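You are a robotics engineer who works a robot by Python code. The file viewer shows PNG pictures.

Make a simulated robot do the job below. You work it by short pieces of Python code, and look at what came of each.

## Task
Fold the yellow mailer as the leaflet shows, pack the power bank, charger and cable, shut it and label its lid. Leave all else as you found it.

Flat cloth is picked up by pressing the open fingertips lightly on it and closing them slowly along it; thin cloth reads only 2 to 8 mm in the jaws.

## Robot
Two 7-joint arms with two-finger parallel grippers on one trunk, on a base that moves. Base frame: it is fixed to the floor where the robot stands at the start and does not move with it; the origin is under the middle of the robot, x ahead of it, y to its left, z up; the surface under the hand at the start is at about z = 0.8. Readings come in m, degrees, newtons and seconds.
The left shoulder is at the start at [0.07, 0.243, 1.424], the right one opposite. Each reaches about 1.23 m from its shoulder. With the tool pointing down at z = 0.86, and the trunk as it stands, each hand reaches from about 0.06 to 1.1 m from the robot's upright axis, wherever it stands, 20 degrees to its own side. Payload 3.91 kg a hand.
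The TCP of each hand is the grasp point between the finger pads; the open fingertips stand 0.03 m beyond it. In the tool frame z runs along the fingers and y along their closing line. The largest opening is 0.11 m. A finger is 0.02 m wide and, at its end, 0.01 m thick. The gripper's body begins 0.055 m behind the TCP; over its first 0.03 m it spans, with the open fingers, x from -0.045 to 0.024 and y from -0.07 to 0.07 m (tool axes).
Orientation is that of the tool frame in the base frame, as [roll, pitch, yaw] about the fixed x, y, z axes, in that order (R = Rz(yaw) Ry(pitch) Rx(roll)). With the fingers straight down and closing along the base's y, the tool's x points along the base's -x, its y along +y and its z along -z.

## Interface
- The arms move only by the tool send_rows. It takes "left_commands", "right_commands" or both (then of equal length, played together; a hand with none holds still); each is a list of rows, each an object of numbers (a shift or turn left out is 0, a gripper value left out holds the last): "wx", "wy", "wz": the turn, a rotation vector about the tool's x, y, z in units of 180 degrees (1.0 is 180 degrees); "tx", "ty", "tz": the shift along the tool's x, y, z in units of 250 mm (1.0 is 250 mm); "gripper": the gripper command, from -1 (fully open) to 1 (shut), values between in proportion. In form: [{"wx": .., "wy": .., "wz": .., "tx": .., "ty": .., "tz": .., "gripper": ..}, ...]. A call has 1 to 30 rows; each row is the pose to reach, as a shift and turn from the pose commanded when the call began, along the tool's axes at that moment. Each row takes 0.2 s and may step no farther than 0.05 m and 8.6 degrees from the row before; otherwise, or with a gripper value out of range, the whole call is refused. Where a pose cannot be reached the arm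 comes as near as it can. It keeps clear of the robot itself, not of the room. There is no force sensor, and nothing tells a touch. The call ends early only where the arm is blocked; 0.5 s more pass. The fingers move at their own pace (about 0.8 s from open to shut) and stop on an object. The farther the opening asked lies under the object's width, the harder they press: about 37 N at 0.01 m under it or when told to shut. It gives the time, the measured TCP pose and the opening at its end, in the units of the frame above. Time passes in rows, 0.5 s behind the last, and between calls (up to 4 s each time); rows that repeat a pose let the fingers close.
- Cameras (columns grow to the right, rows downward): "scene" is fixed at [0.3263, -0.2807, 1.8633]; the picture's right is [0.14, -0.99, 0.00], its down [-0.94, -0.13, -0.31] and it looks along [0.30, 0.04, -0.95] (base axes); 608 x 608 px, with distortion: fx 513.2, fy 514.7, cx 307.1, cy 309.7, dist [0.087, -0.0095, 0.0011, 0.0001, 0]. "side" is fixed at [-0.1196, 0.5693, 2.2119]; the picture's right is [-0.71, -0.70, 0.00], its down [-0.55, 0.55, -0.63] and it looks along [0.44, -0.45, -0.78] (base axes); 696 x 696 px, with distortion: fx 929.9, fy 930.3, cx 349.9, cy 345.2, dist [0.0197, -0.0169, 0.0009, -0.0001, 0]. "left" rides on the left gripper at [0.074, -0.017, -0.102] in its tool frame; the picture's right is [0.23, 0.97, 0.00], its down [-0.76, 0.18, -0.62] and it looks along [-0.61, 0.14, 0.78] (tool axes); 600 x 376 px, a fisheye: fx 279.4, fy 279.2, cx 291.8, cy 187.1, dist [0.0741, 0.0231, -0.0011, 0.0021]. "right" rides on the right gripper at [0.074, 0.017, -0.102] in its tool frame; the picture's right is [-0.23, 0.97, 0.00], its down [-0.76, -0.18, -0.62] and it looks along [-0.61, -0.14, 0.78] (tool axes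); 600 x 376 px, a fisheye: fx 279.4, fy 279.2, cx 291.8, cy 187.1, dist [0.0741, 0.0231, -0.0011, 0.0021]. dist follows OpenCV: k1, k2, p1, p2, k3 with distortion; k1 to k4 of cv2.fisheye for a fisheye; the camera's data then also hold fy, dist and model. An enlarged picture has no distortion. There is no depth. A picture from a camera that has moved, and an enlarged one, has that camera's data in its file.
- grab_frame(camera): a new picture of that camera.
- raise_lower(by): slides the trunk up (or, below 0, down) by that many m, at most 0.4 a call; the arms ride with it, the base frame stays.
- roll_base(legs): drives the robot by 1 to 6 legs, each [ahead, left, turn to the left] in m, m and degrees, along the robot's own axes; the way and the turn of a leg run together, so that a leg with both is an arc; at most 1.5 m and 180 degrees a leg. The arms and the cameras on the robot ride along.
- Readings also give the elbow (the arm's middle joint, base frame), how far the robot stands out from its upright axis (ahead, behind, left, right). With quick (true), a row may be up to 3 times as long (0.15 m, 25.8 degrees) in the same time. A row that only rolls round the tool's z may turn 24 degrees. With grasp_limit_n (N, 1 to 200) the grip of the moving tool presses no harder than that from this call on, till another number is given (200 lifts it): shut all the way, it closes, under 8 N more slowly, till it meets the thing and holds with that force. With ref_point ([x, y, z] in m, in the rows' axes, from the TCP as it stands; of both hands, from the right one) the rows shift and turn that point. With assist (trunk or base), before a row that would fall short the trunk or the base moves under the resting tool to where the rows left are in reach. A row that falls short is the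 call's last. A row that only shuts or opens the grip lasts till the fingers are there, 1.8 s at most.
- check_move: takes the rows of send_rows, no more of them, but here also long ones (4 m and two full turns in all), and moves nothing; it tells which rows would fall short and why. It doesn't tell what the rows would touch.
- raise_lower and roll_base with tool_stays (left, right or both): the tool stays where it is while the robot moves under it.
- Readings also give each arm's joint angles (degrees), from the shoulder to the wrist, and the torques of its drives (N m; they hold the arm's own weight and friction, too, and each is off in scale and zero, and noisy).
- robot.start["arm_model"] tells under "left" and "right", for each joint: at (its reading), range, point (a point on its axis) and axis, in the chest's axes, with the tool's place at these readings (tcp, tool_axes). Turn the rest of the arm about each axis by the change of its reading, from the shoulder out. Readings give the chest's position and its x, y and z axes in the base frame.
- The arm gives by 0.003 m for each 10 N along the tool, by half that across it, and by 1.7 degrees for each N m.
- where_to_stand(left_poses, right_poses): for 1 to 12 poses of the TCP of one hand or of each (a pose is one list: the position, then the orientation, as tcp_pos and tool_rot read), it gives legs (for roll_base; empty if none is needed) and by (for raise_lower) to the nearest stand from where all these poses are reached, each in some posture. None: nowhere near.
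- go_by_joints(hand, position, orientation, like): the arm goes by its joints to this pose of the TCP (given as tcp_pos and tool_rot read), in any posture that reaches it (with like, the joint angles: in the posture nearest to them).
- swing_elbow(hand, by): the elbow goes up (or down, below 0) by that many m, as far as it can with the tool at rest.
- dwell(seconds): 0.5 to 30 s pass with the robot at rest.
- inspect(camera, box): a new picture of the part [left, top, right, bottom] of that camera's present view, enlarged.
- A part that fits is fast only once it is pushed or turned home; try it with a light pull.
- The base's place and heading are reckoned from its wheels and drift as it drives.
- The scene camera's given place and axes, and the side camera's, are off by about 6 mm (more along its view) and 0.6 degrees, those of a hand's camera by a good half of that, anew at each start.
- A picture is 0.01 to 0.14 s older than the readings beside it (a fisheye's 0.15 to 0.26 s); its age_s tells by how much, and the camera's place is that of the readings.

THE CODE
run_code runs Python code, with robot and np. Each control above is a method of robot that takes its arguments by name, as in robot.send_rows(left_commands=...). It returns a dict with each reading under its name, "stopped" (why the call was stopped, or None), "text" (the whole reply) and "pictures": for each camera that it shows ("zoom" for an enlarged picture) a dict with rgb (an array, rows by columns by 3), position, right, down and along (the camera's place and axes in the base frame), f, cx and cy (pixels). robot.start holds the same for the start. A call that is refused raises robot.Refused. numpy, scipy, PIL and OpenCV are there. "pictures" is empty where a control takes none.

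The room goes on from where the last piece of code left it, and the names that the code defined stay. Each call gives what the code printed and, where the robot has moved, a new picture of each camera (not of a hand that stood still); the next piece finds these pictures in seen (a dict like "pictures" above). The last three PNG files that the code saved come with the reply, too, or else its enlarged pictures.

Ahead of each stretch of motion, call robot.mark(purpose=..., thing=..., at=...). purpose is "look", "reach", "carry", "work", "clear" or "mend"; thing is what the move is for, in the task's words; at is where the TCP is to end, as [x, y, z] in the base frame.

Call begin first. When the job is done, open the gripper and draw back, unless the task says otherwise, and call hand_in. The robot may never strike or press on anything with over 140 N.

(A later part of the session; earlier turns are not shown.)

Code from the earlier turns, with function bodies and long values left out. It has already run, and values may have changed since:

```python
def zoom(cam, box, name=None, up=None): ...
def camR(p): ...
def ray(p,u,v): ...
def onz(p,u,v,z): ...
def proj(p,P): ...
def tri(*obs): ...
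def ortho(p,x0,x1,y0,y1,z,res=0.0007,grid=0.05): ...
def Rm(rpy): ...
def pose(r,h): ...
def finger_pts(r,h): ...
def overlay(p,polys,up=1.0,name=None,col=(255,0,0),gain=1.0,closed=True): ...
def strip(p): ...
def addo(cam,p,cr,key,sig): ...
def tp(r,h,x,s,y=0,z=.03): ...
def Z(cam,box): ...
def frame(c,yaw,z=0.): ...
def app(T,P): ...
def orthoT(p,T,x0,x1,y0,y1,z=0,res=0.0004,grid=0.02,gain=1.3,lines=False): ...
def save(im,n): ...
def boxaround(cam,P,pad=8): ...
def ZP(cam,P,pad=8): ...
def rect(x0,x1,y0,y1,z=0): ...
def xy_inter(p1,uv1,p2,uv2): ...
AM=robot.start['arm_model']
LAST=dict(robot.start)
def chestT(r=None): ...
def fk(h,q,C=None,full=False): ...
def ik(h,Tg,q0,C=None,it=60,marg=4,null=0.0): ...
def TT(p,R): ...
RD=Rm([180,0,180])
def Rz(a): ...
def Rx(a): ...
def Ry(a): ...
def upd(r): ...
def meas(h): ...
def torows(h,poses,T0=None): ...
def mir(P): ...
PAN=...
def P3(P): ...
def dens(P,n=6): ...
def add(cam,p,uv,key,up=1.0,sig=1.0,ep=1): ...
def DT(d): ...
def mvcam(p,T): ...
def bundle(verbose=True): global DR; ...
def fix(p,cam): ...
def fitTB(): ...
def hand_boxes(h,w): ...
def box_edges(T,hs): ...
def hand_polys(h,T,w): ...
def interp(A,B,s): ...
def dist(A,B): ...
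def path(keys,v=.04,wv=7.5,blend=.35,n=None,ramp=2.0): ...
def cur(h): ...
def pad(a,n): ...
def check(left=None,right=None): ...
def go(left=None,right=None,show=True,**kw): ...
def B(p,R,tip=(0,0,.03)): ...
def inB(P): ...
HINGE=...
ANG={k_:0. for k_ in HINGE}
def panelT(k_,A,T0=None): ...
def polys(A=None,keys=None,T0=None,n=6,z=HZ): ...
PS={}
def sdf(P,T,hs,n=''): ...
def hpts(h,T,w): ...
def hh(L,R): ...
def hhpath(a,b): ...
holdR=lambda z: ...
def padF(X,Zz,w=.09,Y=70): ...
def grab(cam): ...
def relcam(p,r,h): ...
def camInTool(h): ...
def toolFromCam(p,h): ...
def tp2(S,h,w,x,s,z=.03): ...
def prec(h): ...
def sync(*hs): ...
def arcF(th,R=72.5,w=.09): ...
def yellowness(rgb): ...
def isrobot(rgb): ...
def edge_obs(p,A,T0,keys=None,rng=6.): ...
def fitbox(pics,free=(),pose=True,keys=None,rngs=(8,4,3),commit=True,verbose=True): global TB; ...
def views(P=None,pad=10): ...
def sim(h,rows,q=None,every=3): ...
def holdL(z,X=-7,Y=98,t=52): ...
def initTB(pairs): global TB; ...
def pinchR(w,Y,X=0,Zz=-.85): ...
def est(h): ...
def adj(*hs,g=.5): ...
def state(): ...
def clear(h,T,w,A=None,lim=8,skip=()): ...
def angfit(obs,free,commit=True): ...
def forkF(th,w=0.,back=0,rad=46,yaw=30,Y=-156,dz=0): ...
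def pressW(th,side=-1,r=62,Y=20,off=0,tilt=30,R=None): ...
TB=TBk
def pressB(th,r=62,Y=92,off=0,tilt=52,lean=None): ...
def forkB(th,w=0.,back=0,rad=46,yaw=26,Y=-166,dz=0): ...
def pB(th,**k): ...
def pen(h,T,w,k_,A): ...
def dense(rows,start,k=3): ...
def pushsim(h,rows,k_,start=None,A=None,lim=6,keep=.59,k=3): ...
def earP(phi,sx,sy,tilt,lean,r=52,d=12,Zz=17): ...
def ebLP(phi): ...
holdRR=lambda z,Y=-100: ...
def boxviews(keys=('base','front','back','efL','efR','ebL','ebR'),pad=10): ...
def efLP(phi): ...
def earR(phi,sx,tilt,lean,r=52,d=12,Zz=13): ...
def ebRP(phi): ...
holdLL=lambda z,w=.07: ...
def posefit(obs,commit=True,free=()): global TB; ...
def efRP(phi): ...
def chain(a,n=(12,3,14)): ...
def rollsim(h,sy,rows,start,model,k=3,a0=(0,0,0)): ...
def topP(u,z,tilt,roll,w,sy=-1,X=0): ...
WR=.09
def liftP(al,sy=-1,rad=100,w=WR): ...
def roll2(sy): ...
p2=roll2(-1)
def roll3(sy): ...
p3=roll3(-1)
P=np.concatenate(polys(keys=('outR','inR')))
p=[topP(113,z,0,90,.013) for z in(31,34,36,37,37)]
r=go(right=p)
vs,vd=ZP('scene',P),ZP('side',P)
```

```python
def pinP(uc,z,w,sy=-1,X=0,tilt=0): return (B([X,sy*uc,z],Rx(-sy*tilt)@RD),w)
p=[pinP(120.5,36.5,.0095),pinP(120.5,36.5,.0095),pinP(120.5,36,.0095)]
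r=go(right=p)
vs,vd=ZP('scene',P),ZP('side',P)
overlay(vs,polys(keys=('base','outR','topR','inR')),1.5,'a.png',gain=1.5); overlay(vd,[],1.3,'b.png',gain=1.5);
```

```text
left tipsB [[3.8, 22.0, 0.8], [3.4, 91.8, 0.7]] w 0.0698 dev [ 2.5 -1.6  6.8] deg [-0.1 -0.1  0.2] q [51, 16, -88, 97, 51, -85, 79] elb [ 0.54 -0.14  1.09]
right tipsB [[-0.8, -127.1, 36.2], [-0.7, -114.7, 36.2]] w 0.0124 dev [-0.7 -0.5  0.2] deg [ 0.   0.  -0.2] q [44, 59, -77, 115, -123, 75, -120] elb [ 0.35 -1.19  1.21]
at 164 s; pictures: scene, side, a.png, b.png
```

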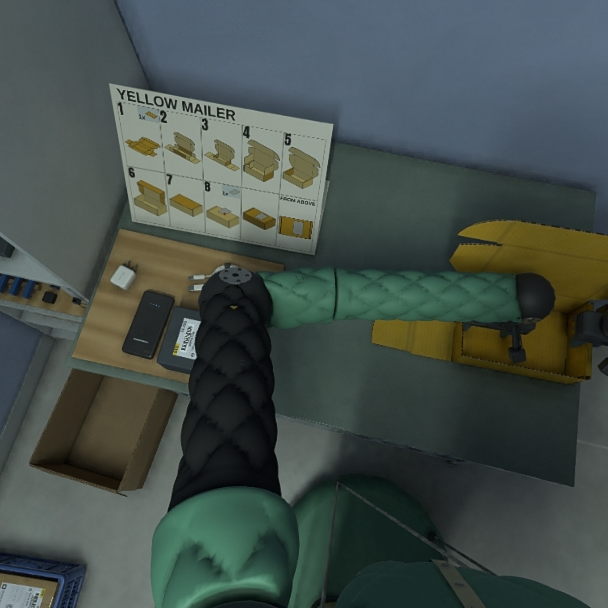

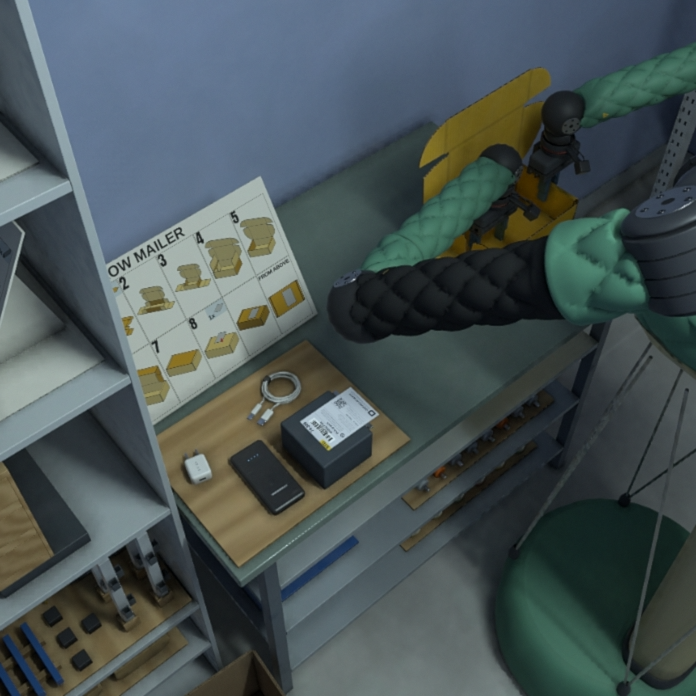

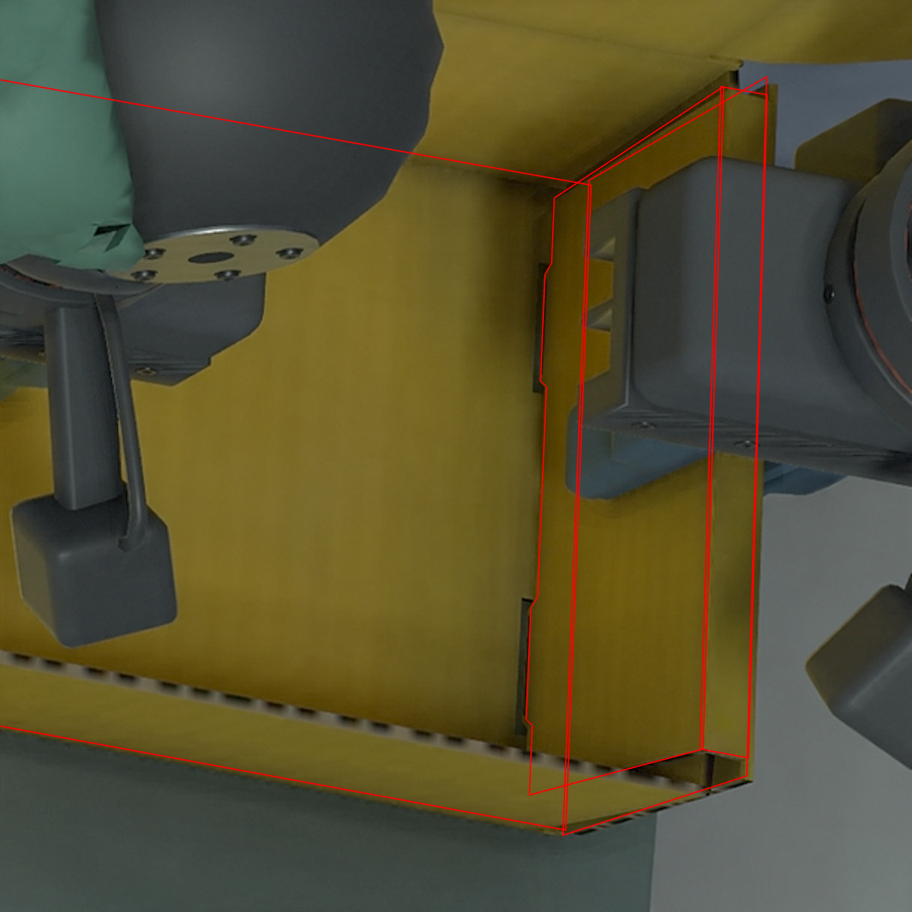

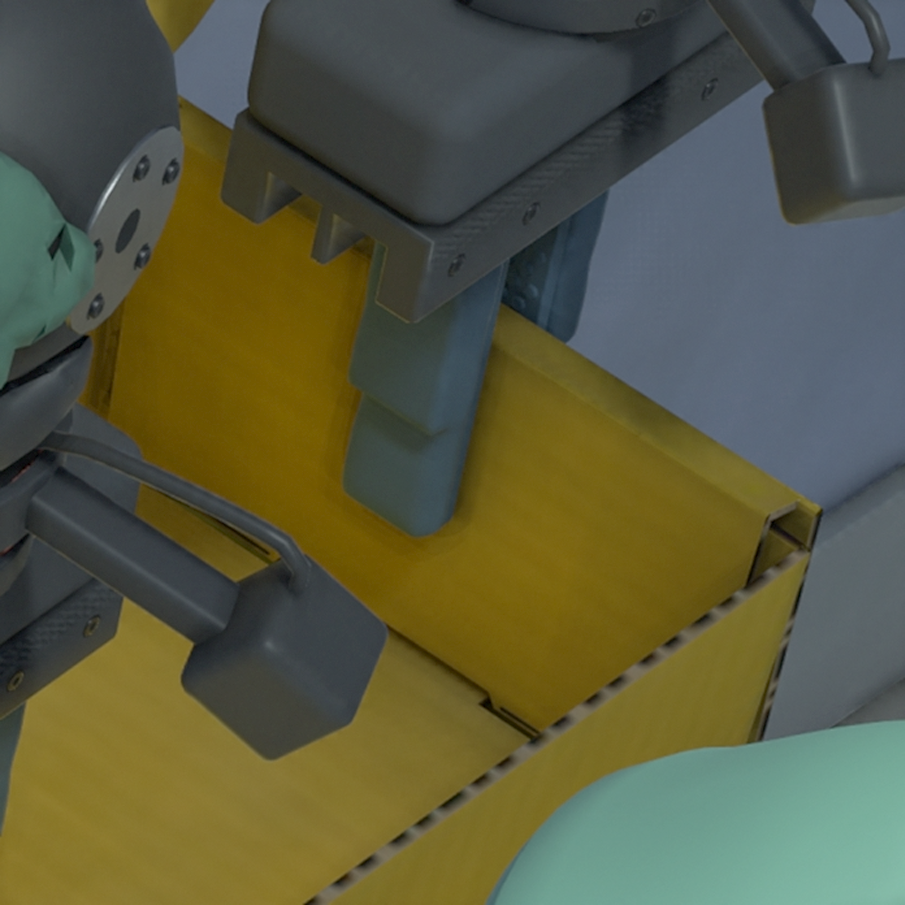

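```python
def tabzoom(sy,name,cam='side',sx=-1):
    Q=app(TB,np.array([[sx*20,sy*105,0],[sx*75,sy*120,15]])/1000); z=ZP(cam,Q,2); return z
za_=tabzoom(-1,None)
p=[pinP(120.5,34,.0095),pinP(120.5,31,.0095),pinP(120.5,29,.0095),pinP(120.5,29,.0095)]
r=go(right=p)
zb_=tabzoom(-1,None)
save(np.concatenate([overlay(za_,[],1,gain=1.6),overlay(zb_,[],1,gain=1.6)],1),'a.png')
vs=ZP('scene',P); overlay(vs,[],1.5,'b.png',gain=1.5);
```

```text
left tipsB [[3.8, 22.0, 0.8], [3.4, 91.8, 0.7]] w 0.0698 dev [ 2.5 -1.6  6.8] deg [-0.1 -0.2  0.2] q [51, 16, -88, 97, 51, -85, 79] elb [ 0.54 -0.13  1.09]
right tipsB [[-1.1, -126.3, 33.2], [-1.1, -113.5, 33.2]] w 0.0128 dev [-1.2  0.7  4.2] deg [-0.2 -0.2 -0.2] q [44, 59, -77, 115, -124, 75, -119] elb [ 0.34 -1.18  1.21]
at 164 s; pictures: scene, side, a.png, b.png
```

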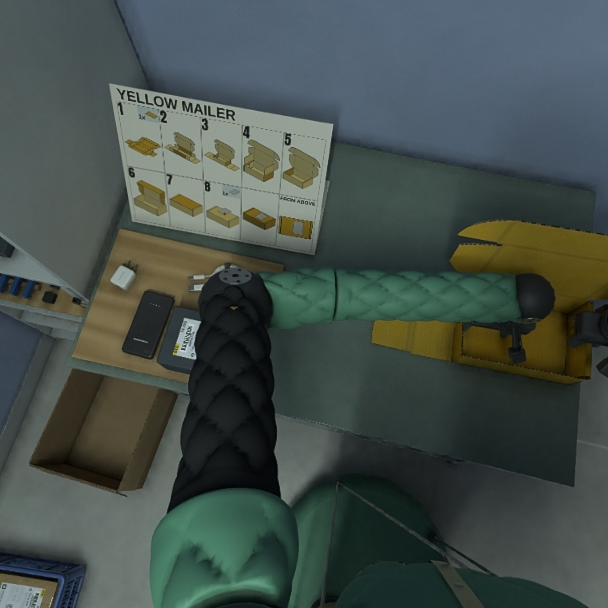

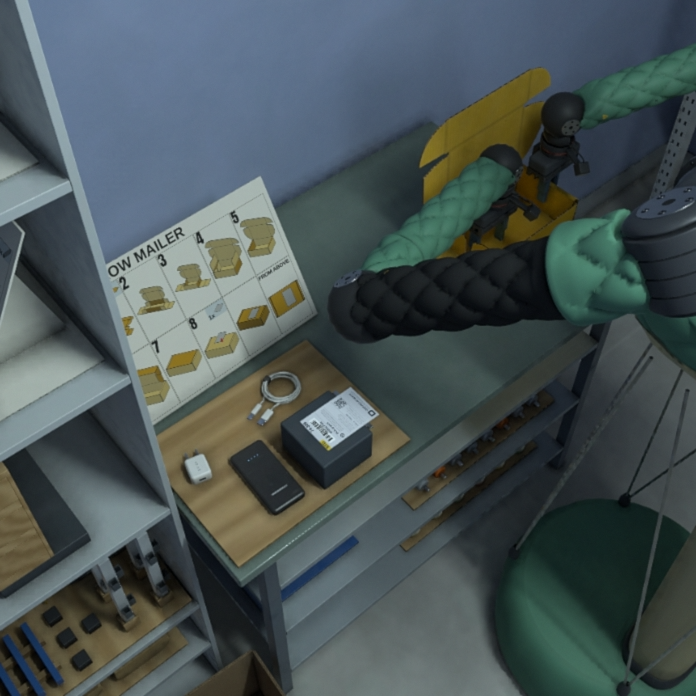

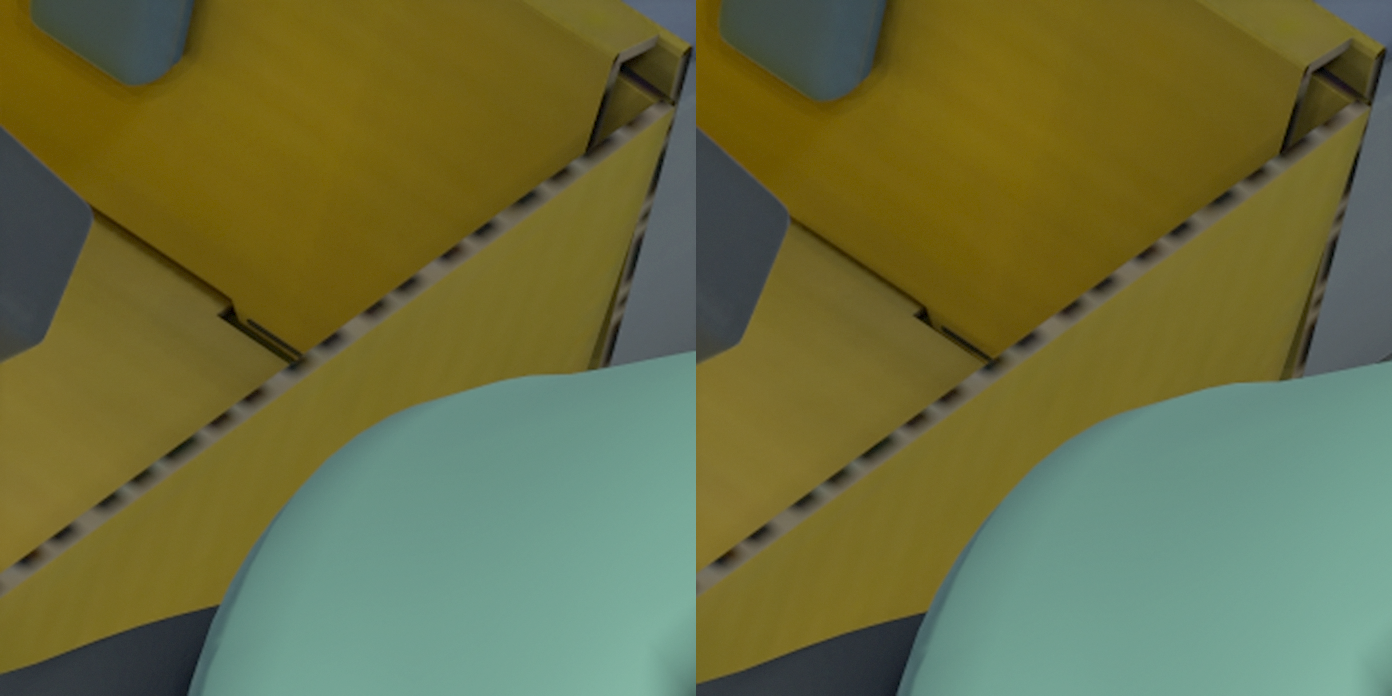

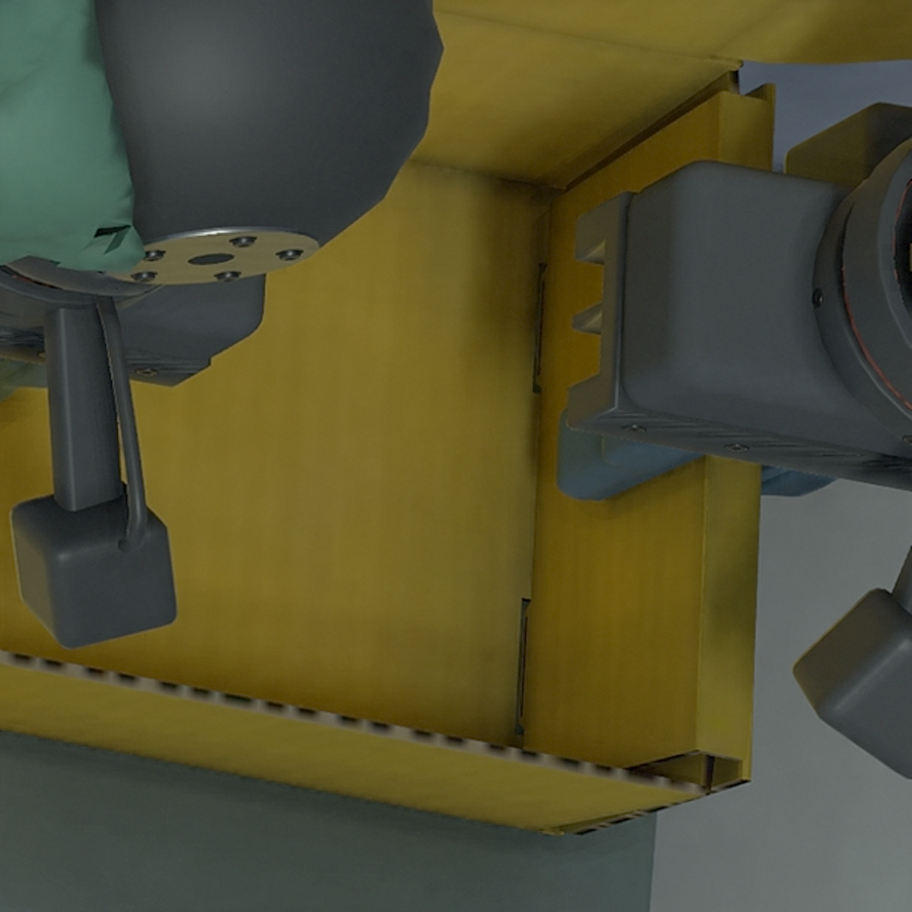

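```python
p=[pinP(120,26,.0095),pinP(120,23,.0095),pinP(120,22,.0095)]
r=go(right=p)
za_=tabzoom(-1,None)
p=[pinP(120,25,.0095),pinP(120,26,.02),pinP(120,27,.028),pinP(120,27,.028)]
r=go(right=p)
zb_=tabzoom(-1,None)
save(np.concatenate([overlay(za_,[],1,gain=1.6),overlay(zb_,[],1,gain=1.6)],1),'a.png')
vs=ZP('scene',P); overlay(vs,[],1.5,'b.png',gain=1.5);
```

```text
left tipsB [[3.8, 22.0, 0.8], [3.4, 91.8, 0.7]] w 0.0698 dev [ 2.5 -1.6  6.8] deg [-0.1 -0.2  0.2] q [51, 16, -88, 97, 51, -85, 79] elb [ 0.54 -0.13  1.09]
right tipsB [[-0.8, -127.5, 27.6], [-0.8, -114.7, 27.6]] w 0.0128 dev [-0.9 -1.   5.6] deg [-0.2 -0.2 -0.2] q [43, 59, -77, 114, -124, 75, -120] elb [ 0.35 -1.18  1.2 ]
left tipsB [[3.8, 22.0, 0.8], [3.4, 91.8, 0.7]] w 0.0698 dev [ 2.5 -1.6  6.8] deg [-0.1 -0.1  0.2] q [51, 16, -88, 97, 51, -85, 79] elb [ 0.54 -0.13  1.09]
right tipsB [[-1.5, -134.9, 27.9], [-1.4, -107.4, 27.8]] w 0.0275 dev [-1.5 -1.   0.8] deg [-0.2 -0.2 -0.2] q [43, 59, -78, 115, -124, 75, -119] elb [ 0.34 -1.18  1.21]
at 166 s; pictures: scene, right, side, a.png, b.png
```

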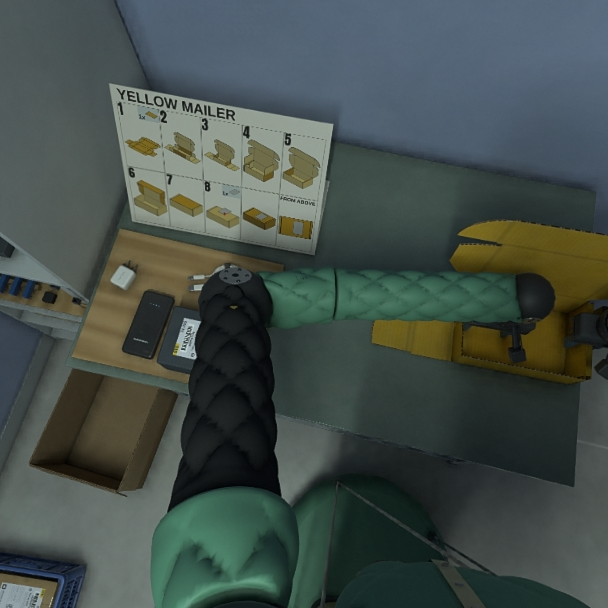

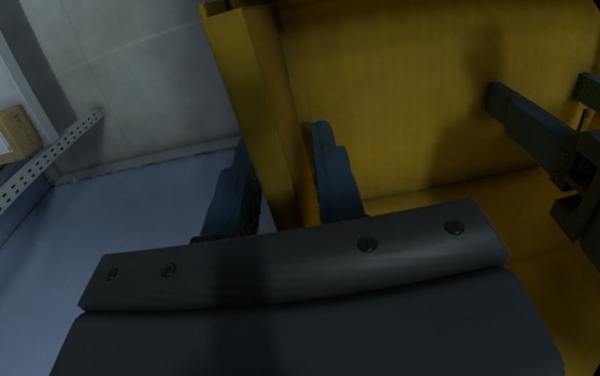

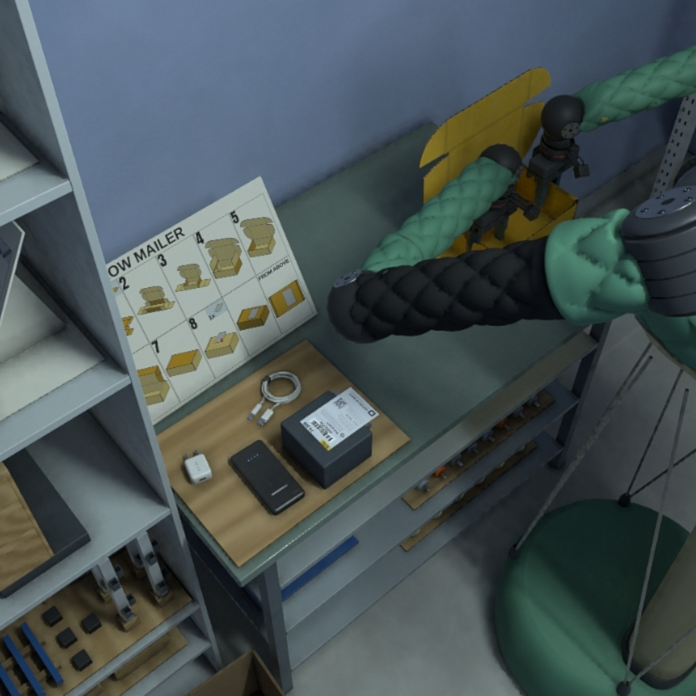

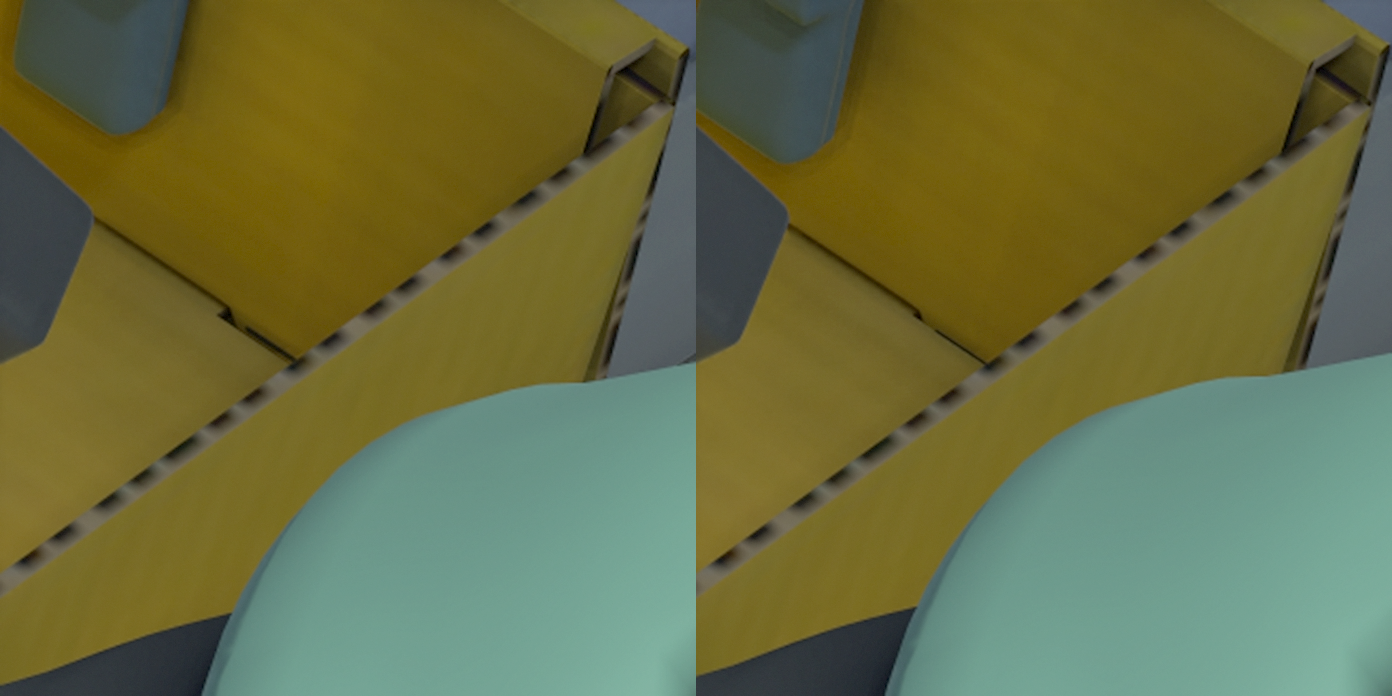

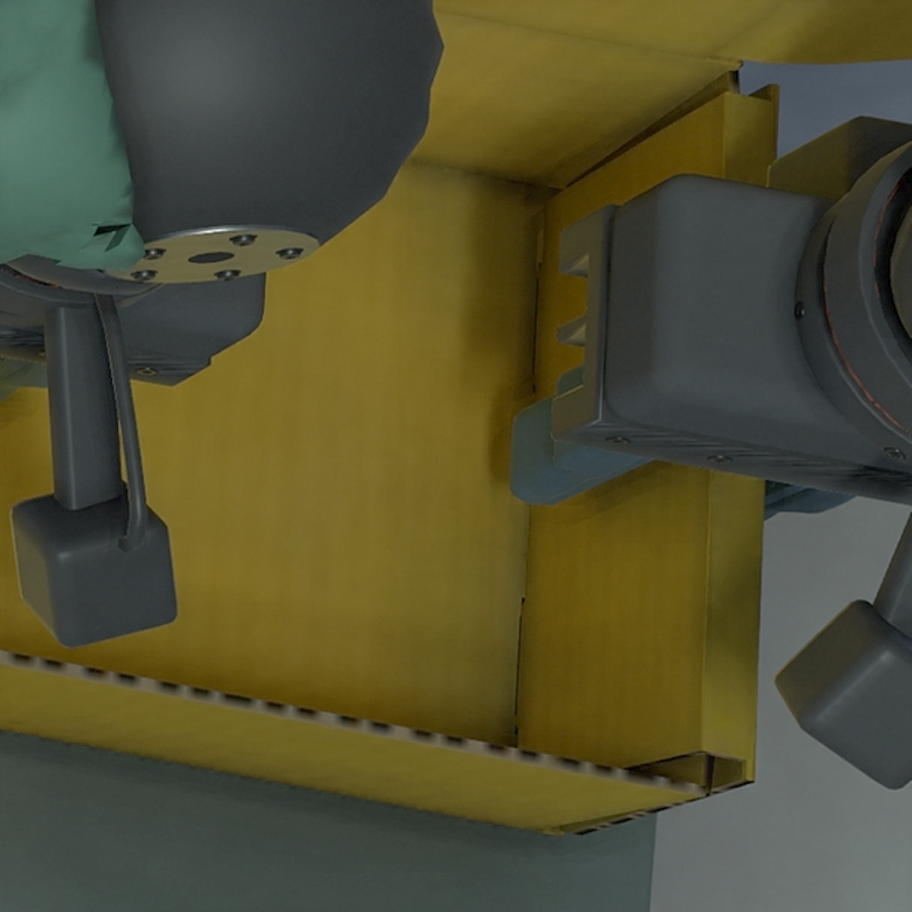

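```python
print(PAN); print(HINGE); print(ANG)
state()
```

```text
{'base': [(-76.8, -124.5), (76.8, -124.5), (76.8, 124.5), (-76.8, 124.5)], 'front': [(-76.8, -118), (-76.8, 118), (-153, 118), (-153, -118)], 'back': [(76.8, -118), (76.8, 118), (154.5, 118), (154.5, -118)], 'lid': [(154.5, -110.5), (154.5, 110.5), (310.5, 110.5), (310.5, -110.5)], 'flap': [(310.5, -121.5), (310.5, 121.5), (388.5, 121.5), (388.5, -121.5)], 'outL': [(-78, 124.5), (78, 124.5), (78, 203), (-78, 203)], 'topL': [(-74, 203), (74, 203), (74, 213), (-74, 213)], 'inL': [(-74, 213), (74, 213), (71, 288.5), (55, 288.5), (53, 291.5), (27, 291.5), (25, 288.5), (-25, 288.5), (-27, 291.5), (-53, 291.5), (-55, 288.5), (-71, 288.5)], 'efL': [(-79.8, 118), (-79.8, 186), (-84, 190), (-137, 190), (-149.5, 165), (-152.5, 118)], 'ebL': [(79.8, 118), (79.8, 186), (84, 190), (137, 190), (149.5, 165), (152.5, 118)], 'dustL': [(157.5, 110.5), (159, 122), (164.5, 133), (173, 144.5), (185.5, 156), (201, 167.5), (220, 178.5), (284.5, 178.5), (294.5, 156), (300, 133), (301.5, 110.5)], 'lockL': [(313.5, 121.5), (317.5, 192), (329, 190.5), (343.5, 185.5), (357, 177), (369, 165), (377.5, 151.5), (383, 136), (384.5, 121.5)], 'outR': [(-78, -124.5), (78, -124.5), (78, -203), (-78, -203)], 'topR': [(-74, -203), (74, -203), (74, -213), (-74, -213)], 'inR': [(-74, -213), (74, -213), (71, -288.5), (55, -288.5), (53, -291.5), (27, -291.5), (25, -288.5), (-25, -288.5), (-27, -291.5), (-53, -291.5), (-55, -288.5), (-71, -288.5)], 'efR': [(-79.8, -118), (-79.8, -186), (-84, -190), (-137, -190), (-149.5, -165), (-152.5, -118)], 'ebR': [(79.8, -118), (79.8, -186), (84, -190), (137, -190), (149.5, -165), (152.5, -118)], 'dustR': [(157.5, -110.5), (159, -122), (164.5, -133), (173, -144.5), (185.5, -156), (201, -167.5), (220, -178.5),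 (284.5, -178.5), (294.5, -156), (300, -133), (301.5, -110.5)], 'lockR': [(313.5, -121.5), (317.5, -192), (329, -190.5), (343.5, -185.5), (357, -177), (369, -165), (377.5, -151.5), (383, -136), (384.5, -121.5)]}
{'front': ('base', (-76.8, 0), (0, 1, 0)), 'back': ('base', (76.8, 0), (0, -1, 0)), 'lid': ('back', (154.5, 0), (0, -1, 0)), 'flap': ('lid', (310.5, 0), (0, -1, 0)), 'outL': ('base', (0, 124.5), (1, 0, 0)), 'topL': ('outL', (0, 203), (1, 0, 0)), 'inL': ('topL', (0, 213), (1, 0, 0)), 'efL': ('front', (0, 118), (1, 0, 0)), 'ebL': ('back', (0, 118), (1, 0, 0)), 'dustL': ('lid', (0, 110.5), (1, 0, 0)), 'lockL': ('flap', (0, 121.5), (1, 0, 0)), 'outR': ('base', (0, -124.5), (-1, 0, 0)), 'topR': ('outR', (0, -203), (-1, 0, 0)), 'inR': ('topR', (0, -213), (-1, 0, 0)), 'efR': ('front', (0, -118), (-1, 0, 0)), 'ebR': ('back', (0, -118), (-1, 0, 0)), 'dustR': ('lid', (0, -110.5), (-1, 0, 0)), 'lockR': ('flap', (0, -121.5), (-1, 0, 0))}
{'front': np.float64(87.12171809258575), 'back': np.float64(85.6298628345285), 'lid': np.float64(0.19873034655600663), 'flap': 0.0, 'outL': 0.0, 'topL': 0.0, 'inL': 0.0, 'efL': 88, 'ebL': 88, 'dustL': 0.0, 'lockL': 0.0, 'outR': 90, 'topR': 90, 'inR': 90, 'efR': 90, 'ebR': np.float64(86.56539329365872), 'dustR': 0.0, 'lockR': 0.0}
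left tipsB [[3.8, 22.0, 0.8], [3.4, 91.8, 0.7]] w 0.0698 dev [ 2.5 -1.6  6.8] deg [-0.1 -0.1  0.2] q [51, 16, -88, 97, 51, -85, 79] elb [ 0.54 -0.13  1.09]
right tipsB [[-1.5, -134.9, 27.9], [-1.4, -107.4, 27.8]] w 0.0275 dev [-1.5 -1.   0.8] deg [-0.2 -0.2 -0.2] q [43, 59, -78, 115, -124, 75, -119] elb [ 0.34 -1.18  1.21]
at 166 s; pictures: none, as the robot has not moved
```

```python
ps=grab('scene'); pd=grab('side')
overlay(ps,polys(),1.6,'a.png'); overlay(pd,polys(),1.5,'b.png')
```

```text
at 166 s; pictures: a.png, b.png
```

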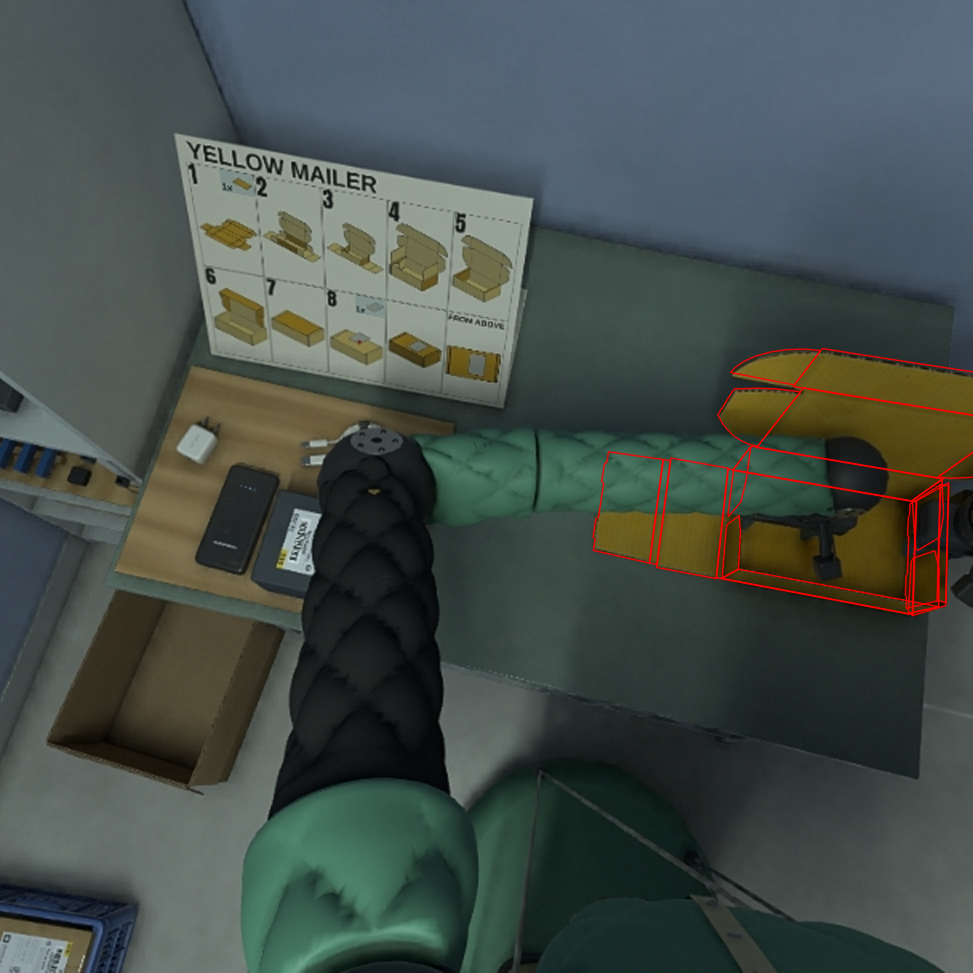

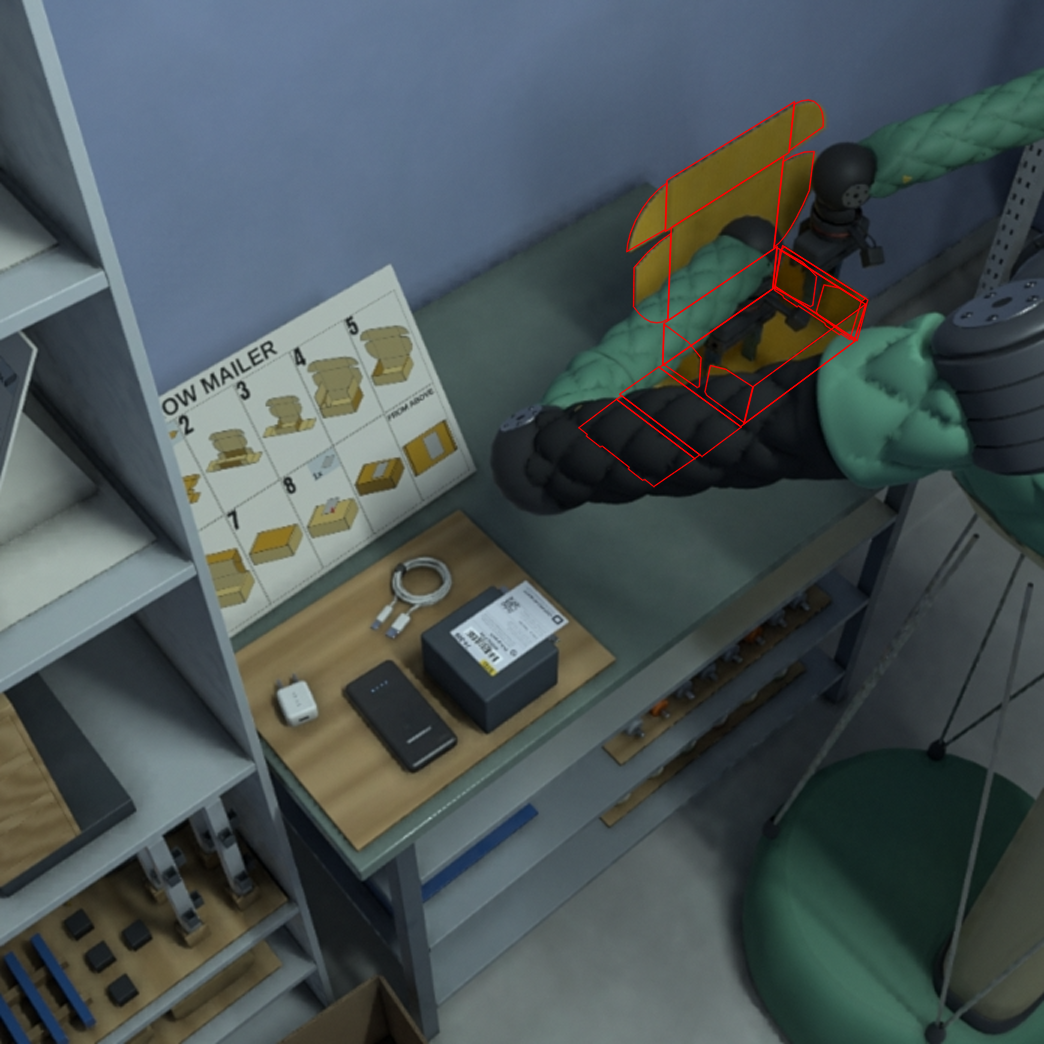

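```python
print(AM['left']['range']); print(AM['right']['range'])
a,b=views()
a2,b2=boxviews(('base','front','back','outL','inL','outR'))
x=fitbox([a,b,a2,b2],free=('front','back','lid'),keys=['front','lid','flap','lockL','lockR','dustL','dustR','outL','inL','outR'],commit=False)
overlay(a2,polys(),1.5,'a.png',gain=1.4); overlay(b,polys(),1.5,'b.png',gain=1.4)
print(LAST.keys())
```

```text
[[-66.0, 170.0], [-23.0, 147.0], [-147.0, 147.0], [2.0, 144.0], [-164.0, 164.0], [-115.0, 115.0], [-172.0, 172.0]]
[[-66.0, 170.0], [-23.0, 147.0], [-147.0, 147.0], [2.0, 144.0], [-164.0, 164.0], [-115.0, 115.0], [-172.0, 172.0]]
fit [ 644.62 -680.49   -3.18   90.99   86.24    0.4 ] {'front': np.float64(91.0), 'back': np.float64(86.2), 'lid': np.float64(0.4)} n [74, 116, 82, 45] med 0.26
dict_keys(['stopped', 'text', 'clock', 'left_tcp_pos', 'left_tool_rot', 'left_gripper_width', 'left_joint angles', 'left_joint torques', 'left_elbow', 'right_tcp_pos', 'right_tool_rot', 'right_gripper_width', 'right_joint angles', 'right_joint torques', 'right_elbow', 'trunk travel left (down, up)', 'robot x, y, heading', 'stands out', 'chest position', 'chest axes', 'pictures', 'arm_model', "left joints allow a turn about the tool's z of", "right joints allow a turn about the tool's z of"])
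at 166 s; pictures: a.png, b.png
```

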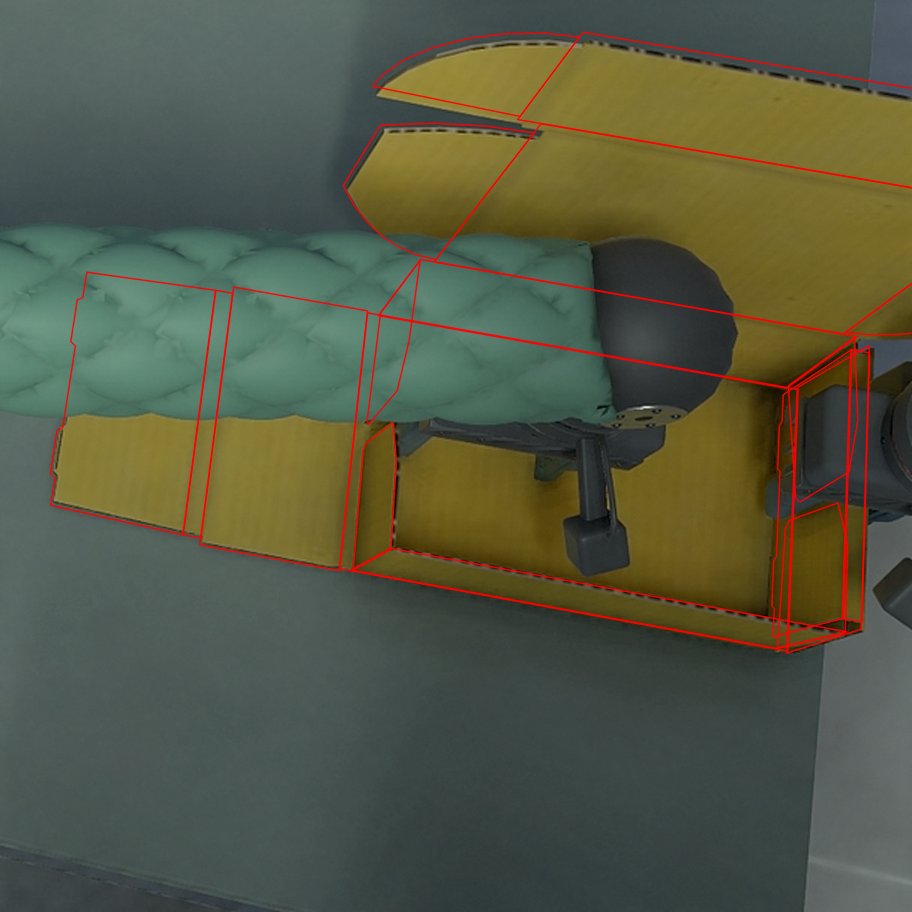

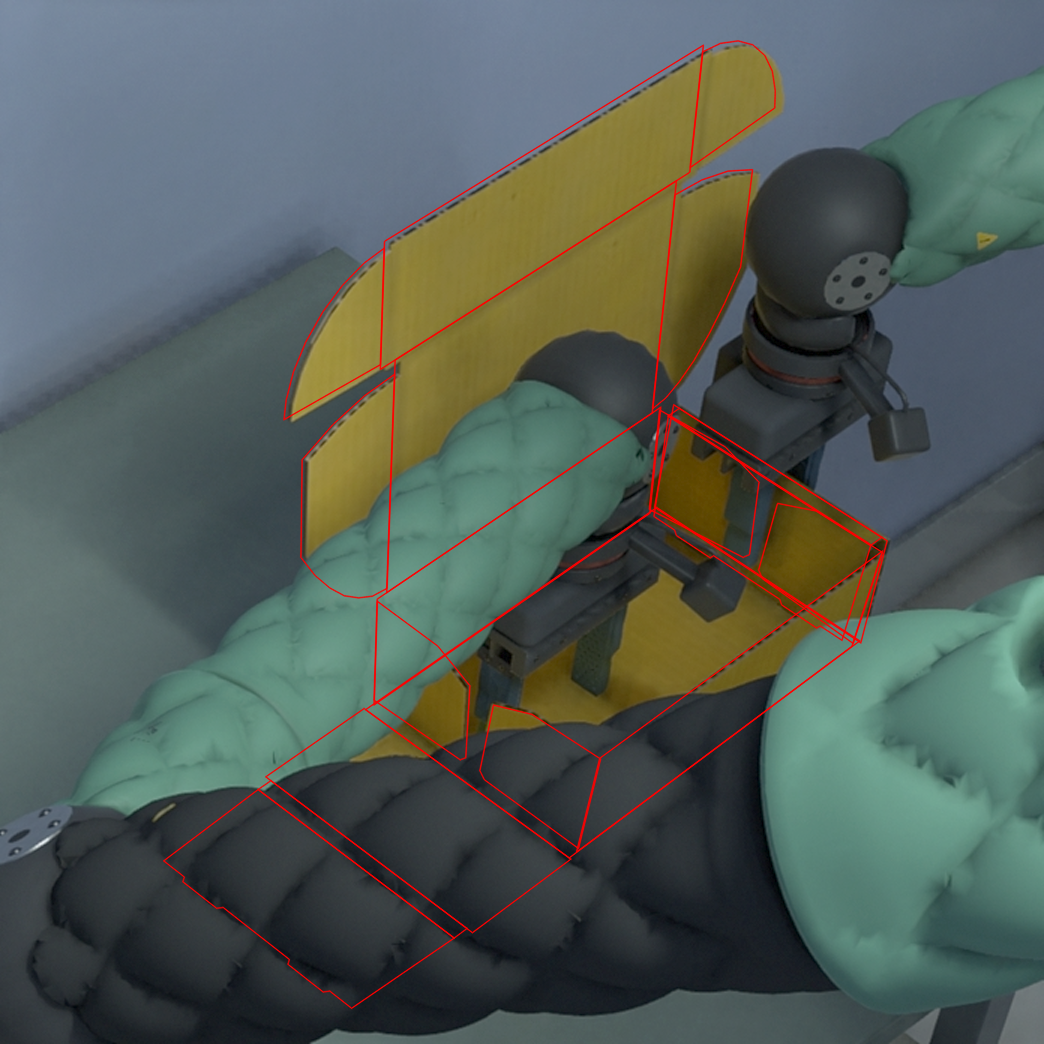

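```python
x=fitbox([a,b,a2,b2],free=('back','lid'),keys=['lid','flap','lockL','lockR','dustL','dustR','outL','inL','outR'],commit=True)
def gridq(p0,p1,p3,n=14):
    p0,p1,p3=map(np.array,(p0,p1,p3)); s=np.linspace(0,1,n)
    return np.array([p0+(p1-p0)*u+(p3-p0)*v for u in s for v in s])
OBS={'disp':gridq((.58,.02,.885),(.57,-.125,.885),(.475,.025,.885),8),
     'leaf':gridq((.77,-.25,.80),(.80,.19,.80),(.90,-.26,1.04)),
     'shelf':gridq((.60,.24,.80),(1.1,.20,.80),(.60,.24,2.0),25)}
def segd(P,a,b):
    t=np.clip((P-a)@(b-a)/((b-a)@(b-a)),0,1); return np.linalg.norm(P-a-t[:,None]*(b-a),axis=1).min()
def armsim(h,rows,q=None,every=3,A=None,box=True):
    q=np.array(LAST[h+'_joint angles'] if q is None else q,float)
    for i,(T,w) in enumerate(rows):
        q,e=ik(h,T,q,marg=1)
        if i%every==0 or i==len(rows)-1 or e>.002:
            Tq,pts,_=fk(h,q,None,True); wr=app(T,[0,0,-.19]); o={}
            O=dict(OBS)
            if box: O['box']=np.concatenate([app(panelT(k_,A or ANG),PS[k_]) for k_ in PAN])
            for n,P in O.items():
                d=min(segd(P,pts[3],wr)-.05,segd(P,pts[1],pts[3])-.07)
                if n!='box': d=min([d]+[float(sdf(P,T@Bx,hs,nn).min()) for nn,Bx,hs in hand_boxes(h,w or .05)])
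                if d<.05: o[n]=round(d*1000)
            cor=np.concatenate([app(T@Bx,hs*np.array([[i_,j_,k_] for i_ in(-1,1) for j_ in(-1,1) for k_ in(-1,1)])) for nn,Bx,hs in hand_boxes(h,w or .05) if nn!='ball'])
            print(i,np.round(q).astype(int).tolist(),'e%.3f'%e,'elb',np.round(pts[3],2),'minz',round((cor[:,2].min()-.8)*1000),o)
    return q
def forkP(Y,Zt,tilt,w=WR,X=0):  # upper corner of the finger ends at (Y,Z)
    return (B([X,Y,Zt],Rx(-tilt)@Rz(90)@RD,(.01,0,.03)),w)
TB1=TB.copy(); TB2=frame([.645,-.585],-3.0,TB[2,3])
def tiltT(T0,ang,dz=0):
    p=np.array([0,-.1257,-.0025]); R=Rx(ang); return T0@TT(p-R@p+[0,0,dz],R)
G=np.linalg.inv(TB1)@B([0,-120,27],RD)
WP=.004
r0=cur('right'); r1=(TB1@G,WP)
Rr=[(interp(r0[0],r1[0],s),WP) for s in(.5,1,1,1,1,1)]
Rr+=path([r1,(tiltT(interp(TB1,TB2,.08),3,.008)@G,WP),(tiltT(interp(TB1,TB2,.9),6.5,.008)@G,WP),(tiltT(TB2,6.5,.003)@G,WP)],v=.015,wv=2)
l0=cur('left'); l1=(B([0,60,112],RD),.075)
TB=TB2
l2=(B([0,215,125],Rx(-22)@Rz(45)@RD),WR); l3=forkP(312,32,50)
TB=TB1
Lr=path([l0,l1,l2,l3],v=.04,wv=7.5,blend=.4)
print(len(Lr),len(Rr))
ql=armsim('left',Lr,every=2); qr=armsim('right',Rr,every=4)
TBs=TB
for i in range(0,max(len(Lr),len(Rr)),1):
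    TB=Rr[min(i,len(Rr)-1)][0]@np.linalg.inv(G); T,w=Lr[min(i,len(Lr)-1)]
    print(i,np.round(inB(app(T,[0,0,.03]))),clear('left',T,w,lim=12))
TB=TBs
check(Lr,Rr)
```

```text
fit [ 644.62 -680.49   -3.18   86.24    0.4 ] {'back': np.float64(86.2), 'lid': np.float64(0.4)} n [73, 116, 80, 45] med 0.26
18 15
0 [51, 16, -88, 96, 52, -85, 78] e0.000 elb [ 0.54 -0.14  1.09] minz 6 {'box': 40}
2 [54, 17, -86, 101, 55, -90, 80] e0.000 elb [ 0.56 -0.13  1.12] minz 76 {'box': 44}
4 [53, 25, -80, 108, 59, -89, 87] e0.000 elb [ 0.53 -0.05  1.12] minz 110 {'box': 46}
6 [48, 35, -74, 113, 62, -83, 93] e0.000 elb [0.48 0.03 1.12] minz 111 {}
8 [44, 43, -68, 115, 66, -76, 98] e0.000 elb [0.42 0.1  1.13] minz 106 {}
10 [38, 49, -64, 114, 73, -69, 102] e0.000 elb [0.37 0.14 1.14] minz 90 {}
12 [33, 53, -60, 110, 82, -62, 103] e0.000 elb [0.34 0.16 1.14] minz 67 {}
14 [28, 54, -57, 105, 92, -57, 102] e0.000 elb [0.31 0.17 1.13] minz 42 {}
16 [24, 55, -54, 101, 102, -53, 101] e0.000 elb [0.28 0.17 1.13] minz 22 {}
17 [23, 55, -53, 100, 104, -53, 101] e0.000 elb [0.28 0.17 1.12] minz 19 {}
0 [44, 58, -77, 113, -123, 74, -121] e0.000 elb [ 0.35 -1.18  1.2 ] minz 29 {'box': 41}
4 [44, 58, -77, 113, -123, 74, -121] e0.000 elb [ 0.35 -1.18  1.2 ] minz 29 {'box': 42}
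8 [43, 58, -76, 113, -121, 72, -121] e0.000 elb [ 0.35 -1.18  1.2 ] minz 37 {'box': 43}
12 [43, 54, -76, 114, -122, 73, -118] e0.000 elb [ 0.37 -1.15  1.18] minz 36 {'box': 46}
14 [43, 53, -77, 113, -122, 73, -117] e0.000 elb [ 0.38 -1.14  1.17] minz 32 {'box': 46}
0 [ 1. 59.  4.] ['base/tip+1 4.0', 'efL/fin+1 10.1', 'ebL/fin+1 10.0']
1 [ 1. 59. 34.] ['efL/fin+1 9.1', 'ebL/fin+1 9.0']
2 [ 0. 61. 74.] []
3 [ -1.  86. 102.] []
4 [ -2. 122. 113.] []
5 [ -3. 160. 117.] []
6 [ -4. 197. 115.] []
7 [ -5. 232. 102.] []
8 [ -4. 253.  88.] []
9 [ -4. 267.  77.] []
10 [ -4. 275.  63.] []
11 [ -3. 280.  47.] []
12 [ -2. 279.  29.] []
13 [ -2. 282.  16.] ['inL/tip+1 6.1']
14 [ -1. 292.   2.] ['inL/tip-1 1.4']
15 [ -1. 305. -13.] ['inL/tip-1 1.5']
16 [ -0. 315. -25.] []
17 [  0. 318. -29.] []
check: every row is in reach
at 166 s; pictures: scene, side
```

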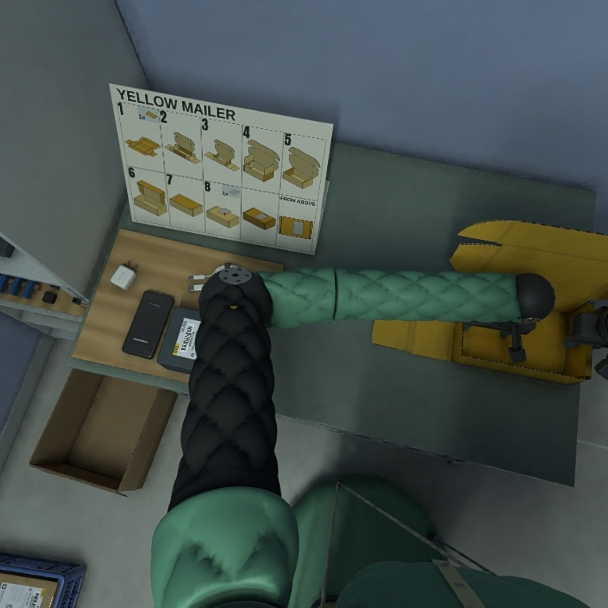

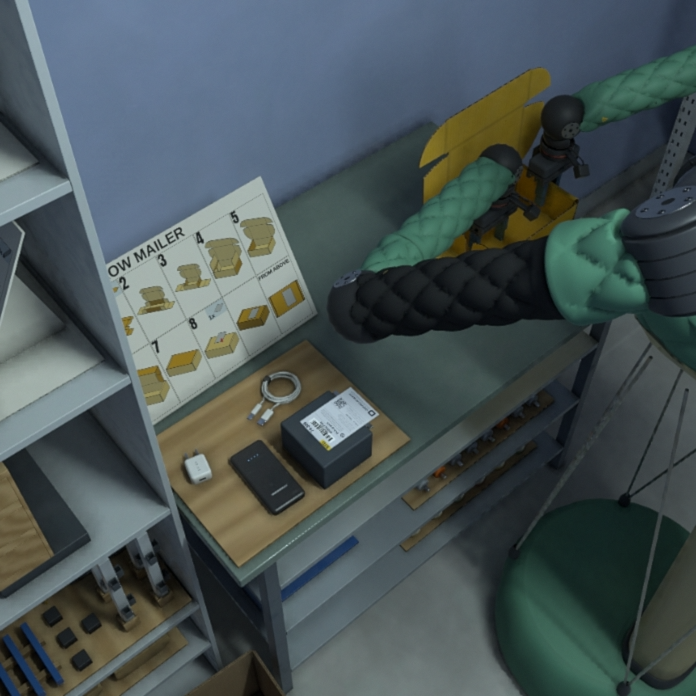

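```python
TB=TB2
l2=(B([0,315,125],Rx(-34)@Rz(68)@RD),WR); l3=forkP(314,30,50)
TB=TB1
Lr=path([l0,l1,l2,l3],v=.04,wv=7.5,blend=.4)
for i in range(0,max(len(Lr),len(Rr)),1):
    TB=Rr[min(i,len(Rr)-1)][0]@np.linalg.inv(G); T,w=Lr[min(i,len(Lr)-1)]
    c=clear('left',T,w,lim=12)
    if c: print(i,np.round(inB(app(T,[0,0,.03]))),c)
    assert i<2 or not clear('left',T,w,lim=7)
TB=TB1
armsim('left',Lr,every=4)
robot.mark(purpose='carry',thing='yellow mailer: tip its left side wall off the table',at=Rr[-1][0][:3,3].tolist())
go(Lr,Rr)
TB=tiltT(TB2,6.5,.003)
a,b=views(); overlay(a,polys(),1.3,'a.png',gain=1.3); overlay(b,polys(),1.3,'b.png',gain=1.3)
pl=grab('left'); overlay(pl,polys(),2,'c.png',gain=1.3)
```

```text
0 [ 1. 59.  4.] ['base/tip+1 3.8', 'efL/fin+1 10.1', 'ebL/fin+1 10.0']
1 [ 1. 59. 33.] ['efL/fin+1 9.1', 'ebL/fin+1 9.0']
0 [51, 16, -88, 96, 52, -85, 78] e0.000 elb [ 0.54 -0.14  1.09] minz 6 {'box': 40}
4 [52, 25, -80, 108, 60, -89, 87] e0.000 elb [ 0.53 -0.05  1.12] minz 106 {'box': 40}
8 [44, 42, -68, 114, 70, -78, 98] e0.000 elb [0.43 0.09 1.13] minz 107 {}
12 [34, 56, -58, 112, 84, -63, 104] e0.000 elb [0.33 0.18 1.16] minz 97 {}
16 [24, 55, -54, 101, 103, -53, 101] e0.000 elb [0.28 0.18 1.13] minz 23 {}
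17 [23, 55, -53, 100, 104, -53, 101] e0.000 elb [0.28 0.17 1.12] minz 17 {}
left tipsB [[38.3, 415.6, 20.1], [-51.3, 415.7, 19.7]] w 0.0896 dev [-0.5 -0.1 -2.5] deg [-0.2 -0.3 -0.2] q [23, 56, -53, 101, 104, -52, 100] elb [0.28 0.18 1.13]
right tipsB [[-5.2, -33.7, 29.6], [-5.2, -21.3, 31.0]] w 0.0125 dev [-0.6  0.6 -0.2] deg [-0.1  0.2 -0.1] q [44, 53, -77, 115, -123, 73, -115] elb [ 0.38 -1.15  1.17]
at 171 s; pictures: scene, right, left, side, a.png, b.png, c.png
```

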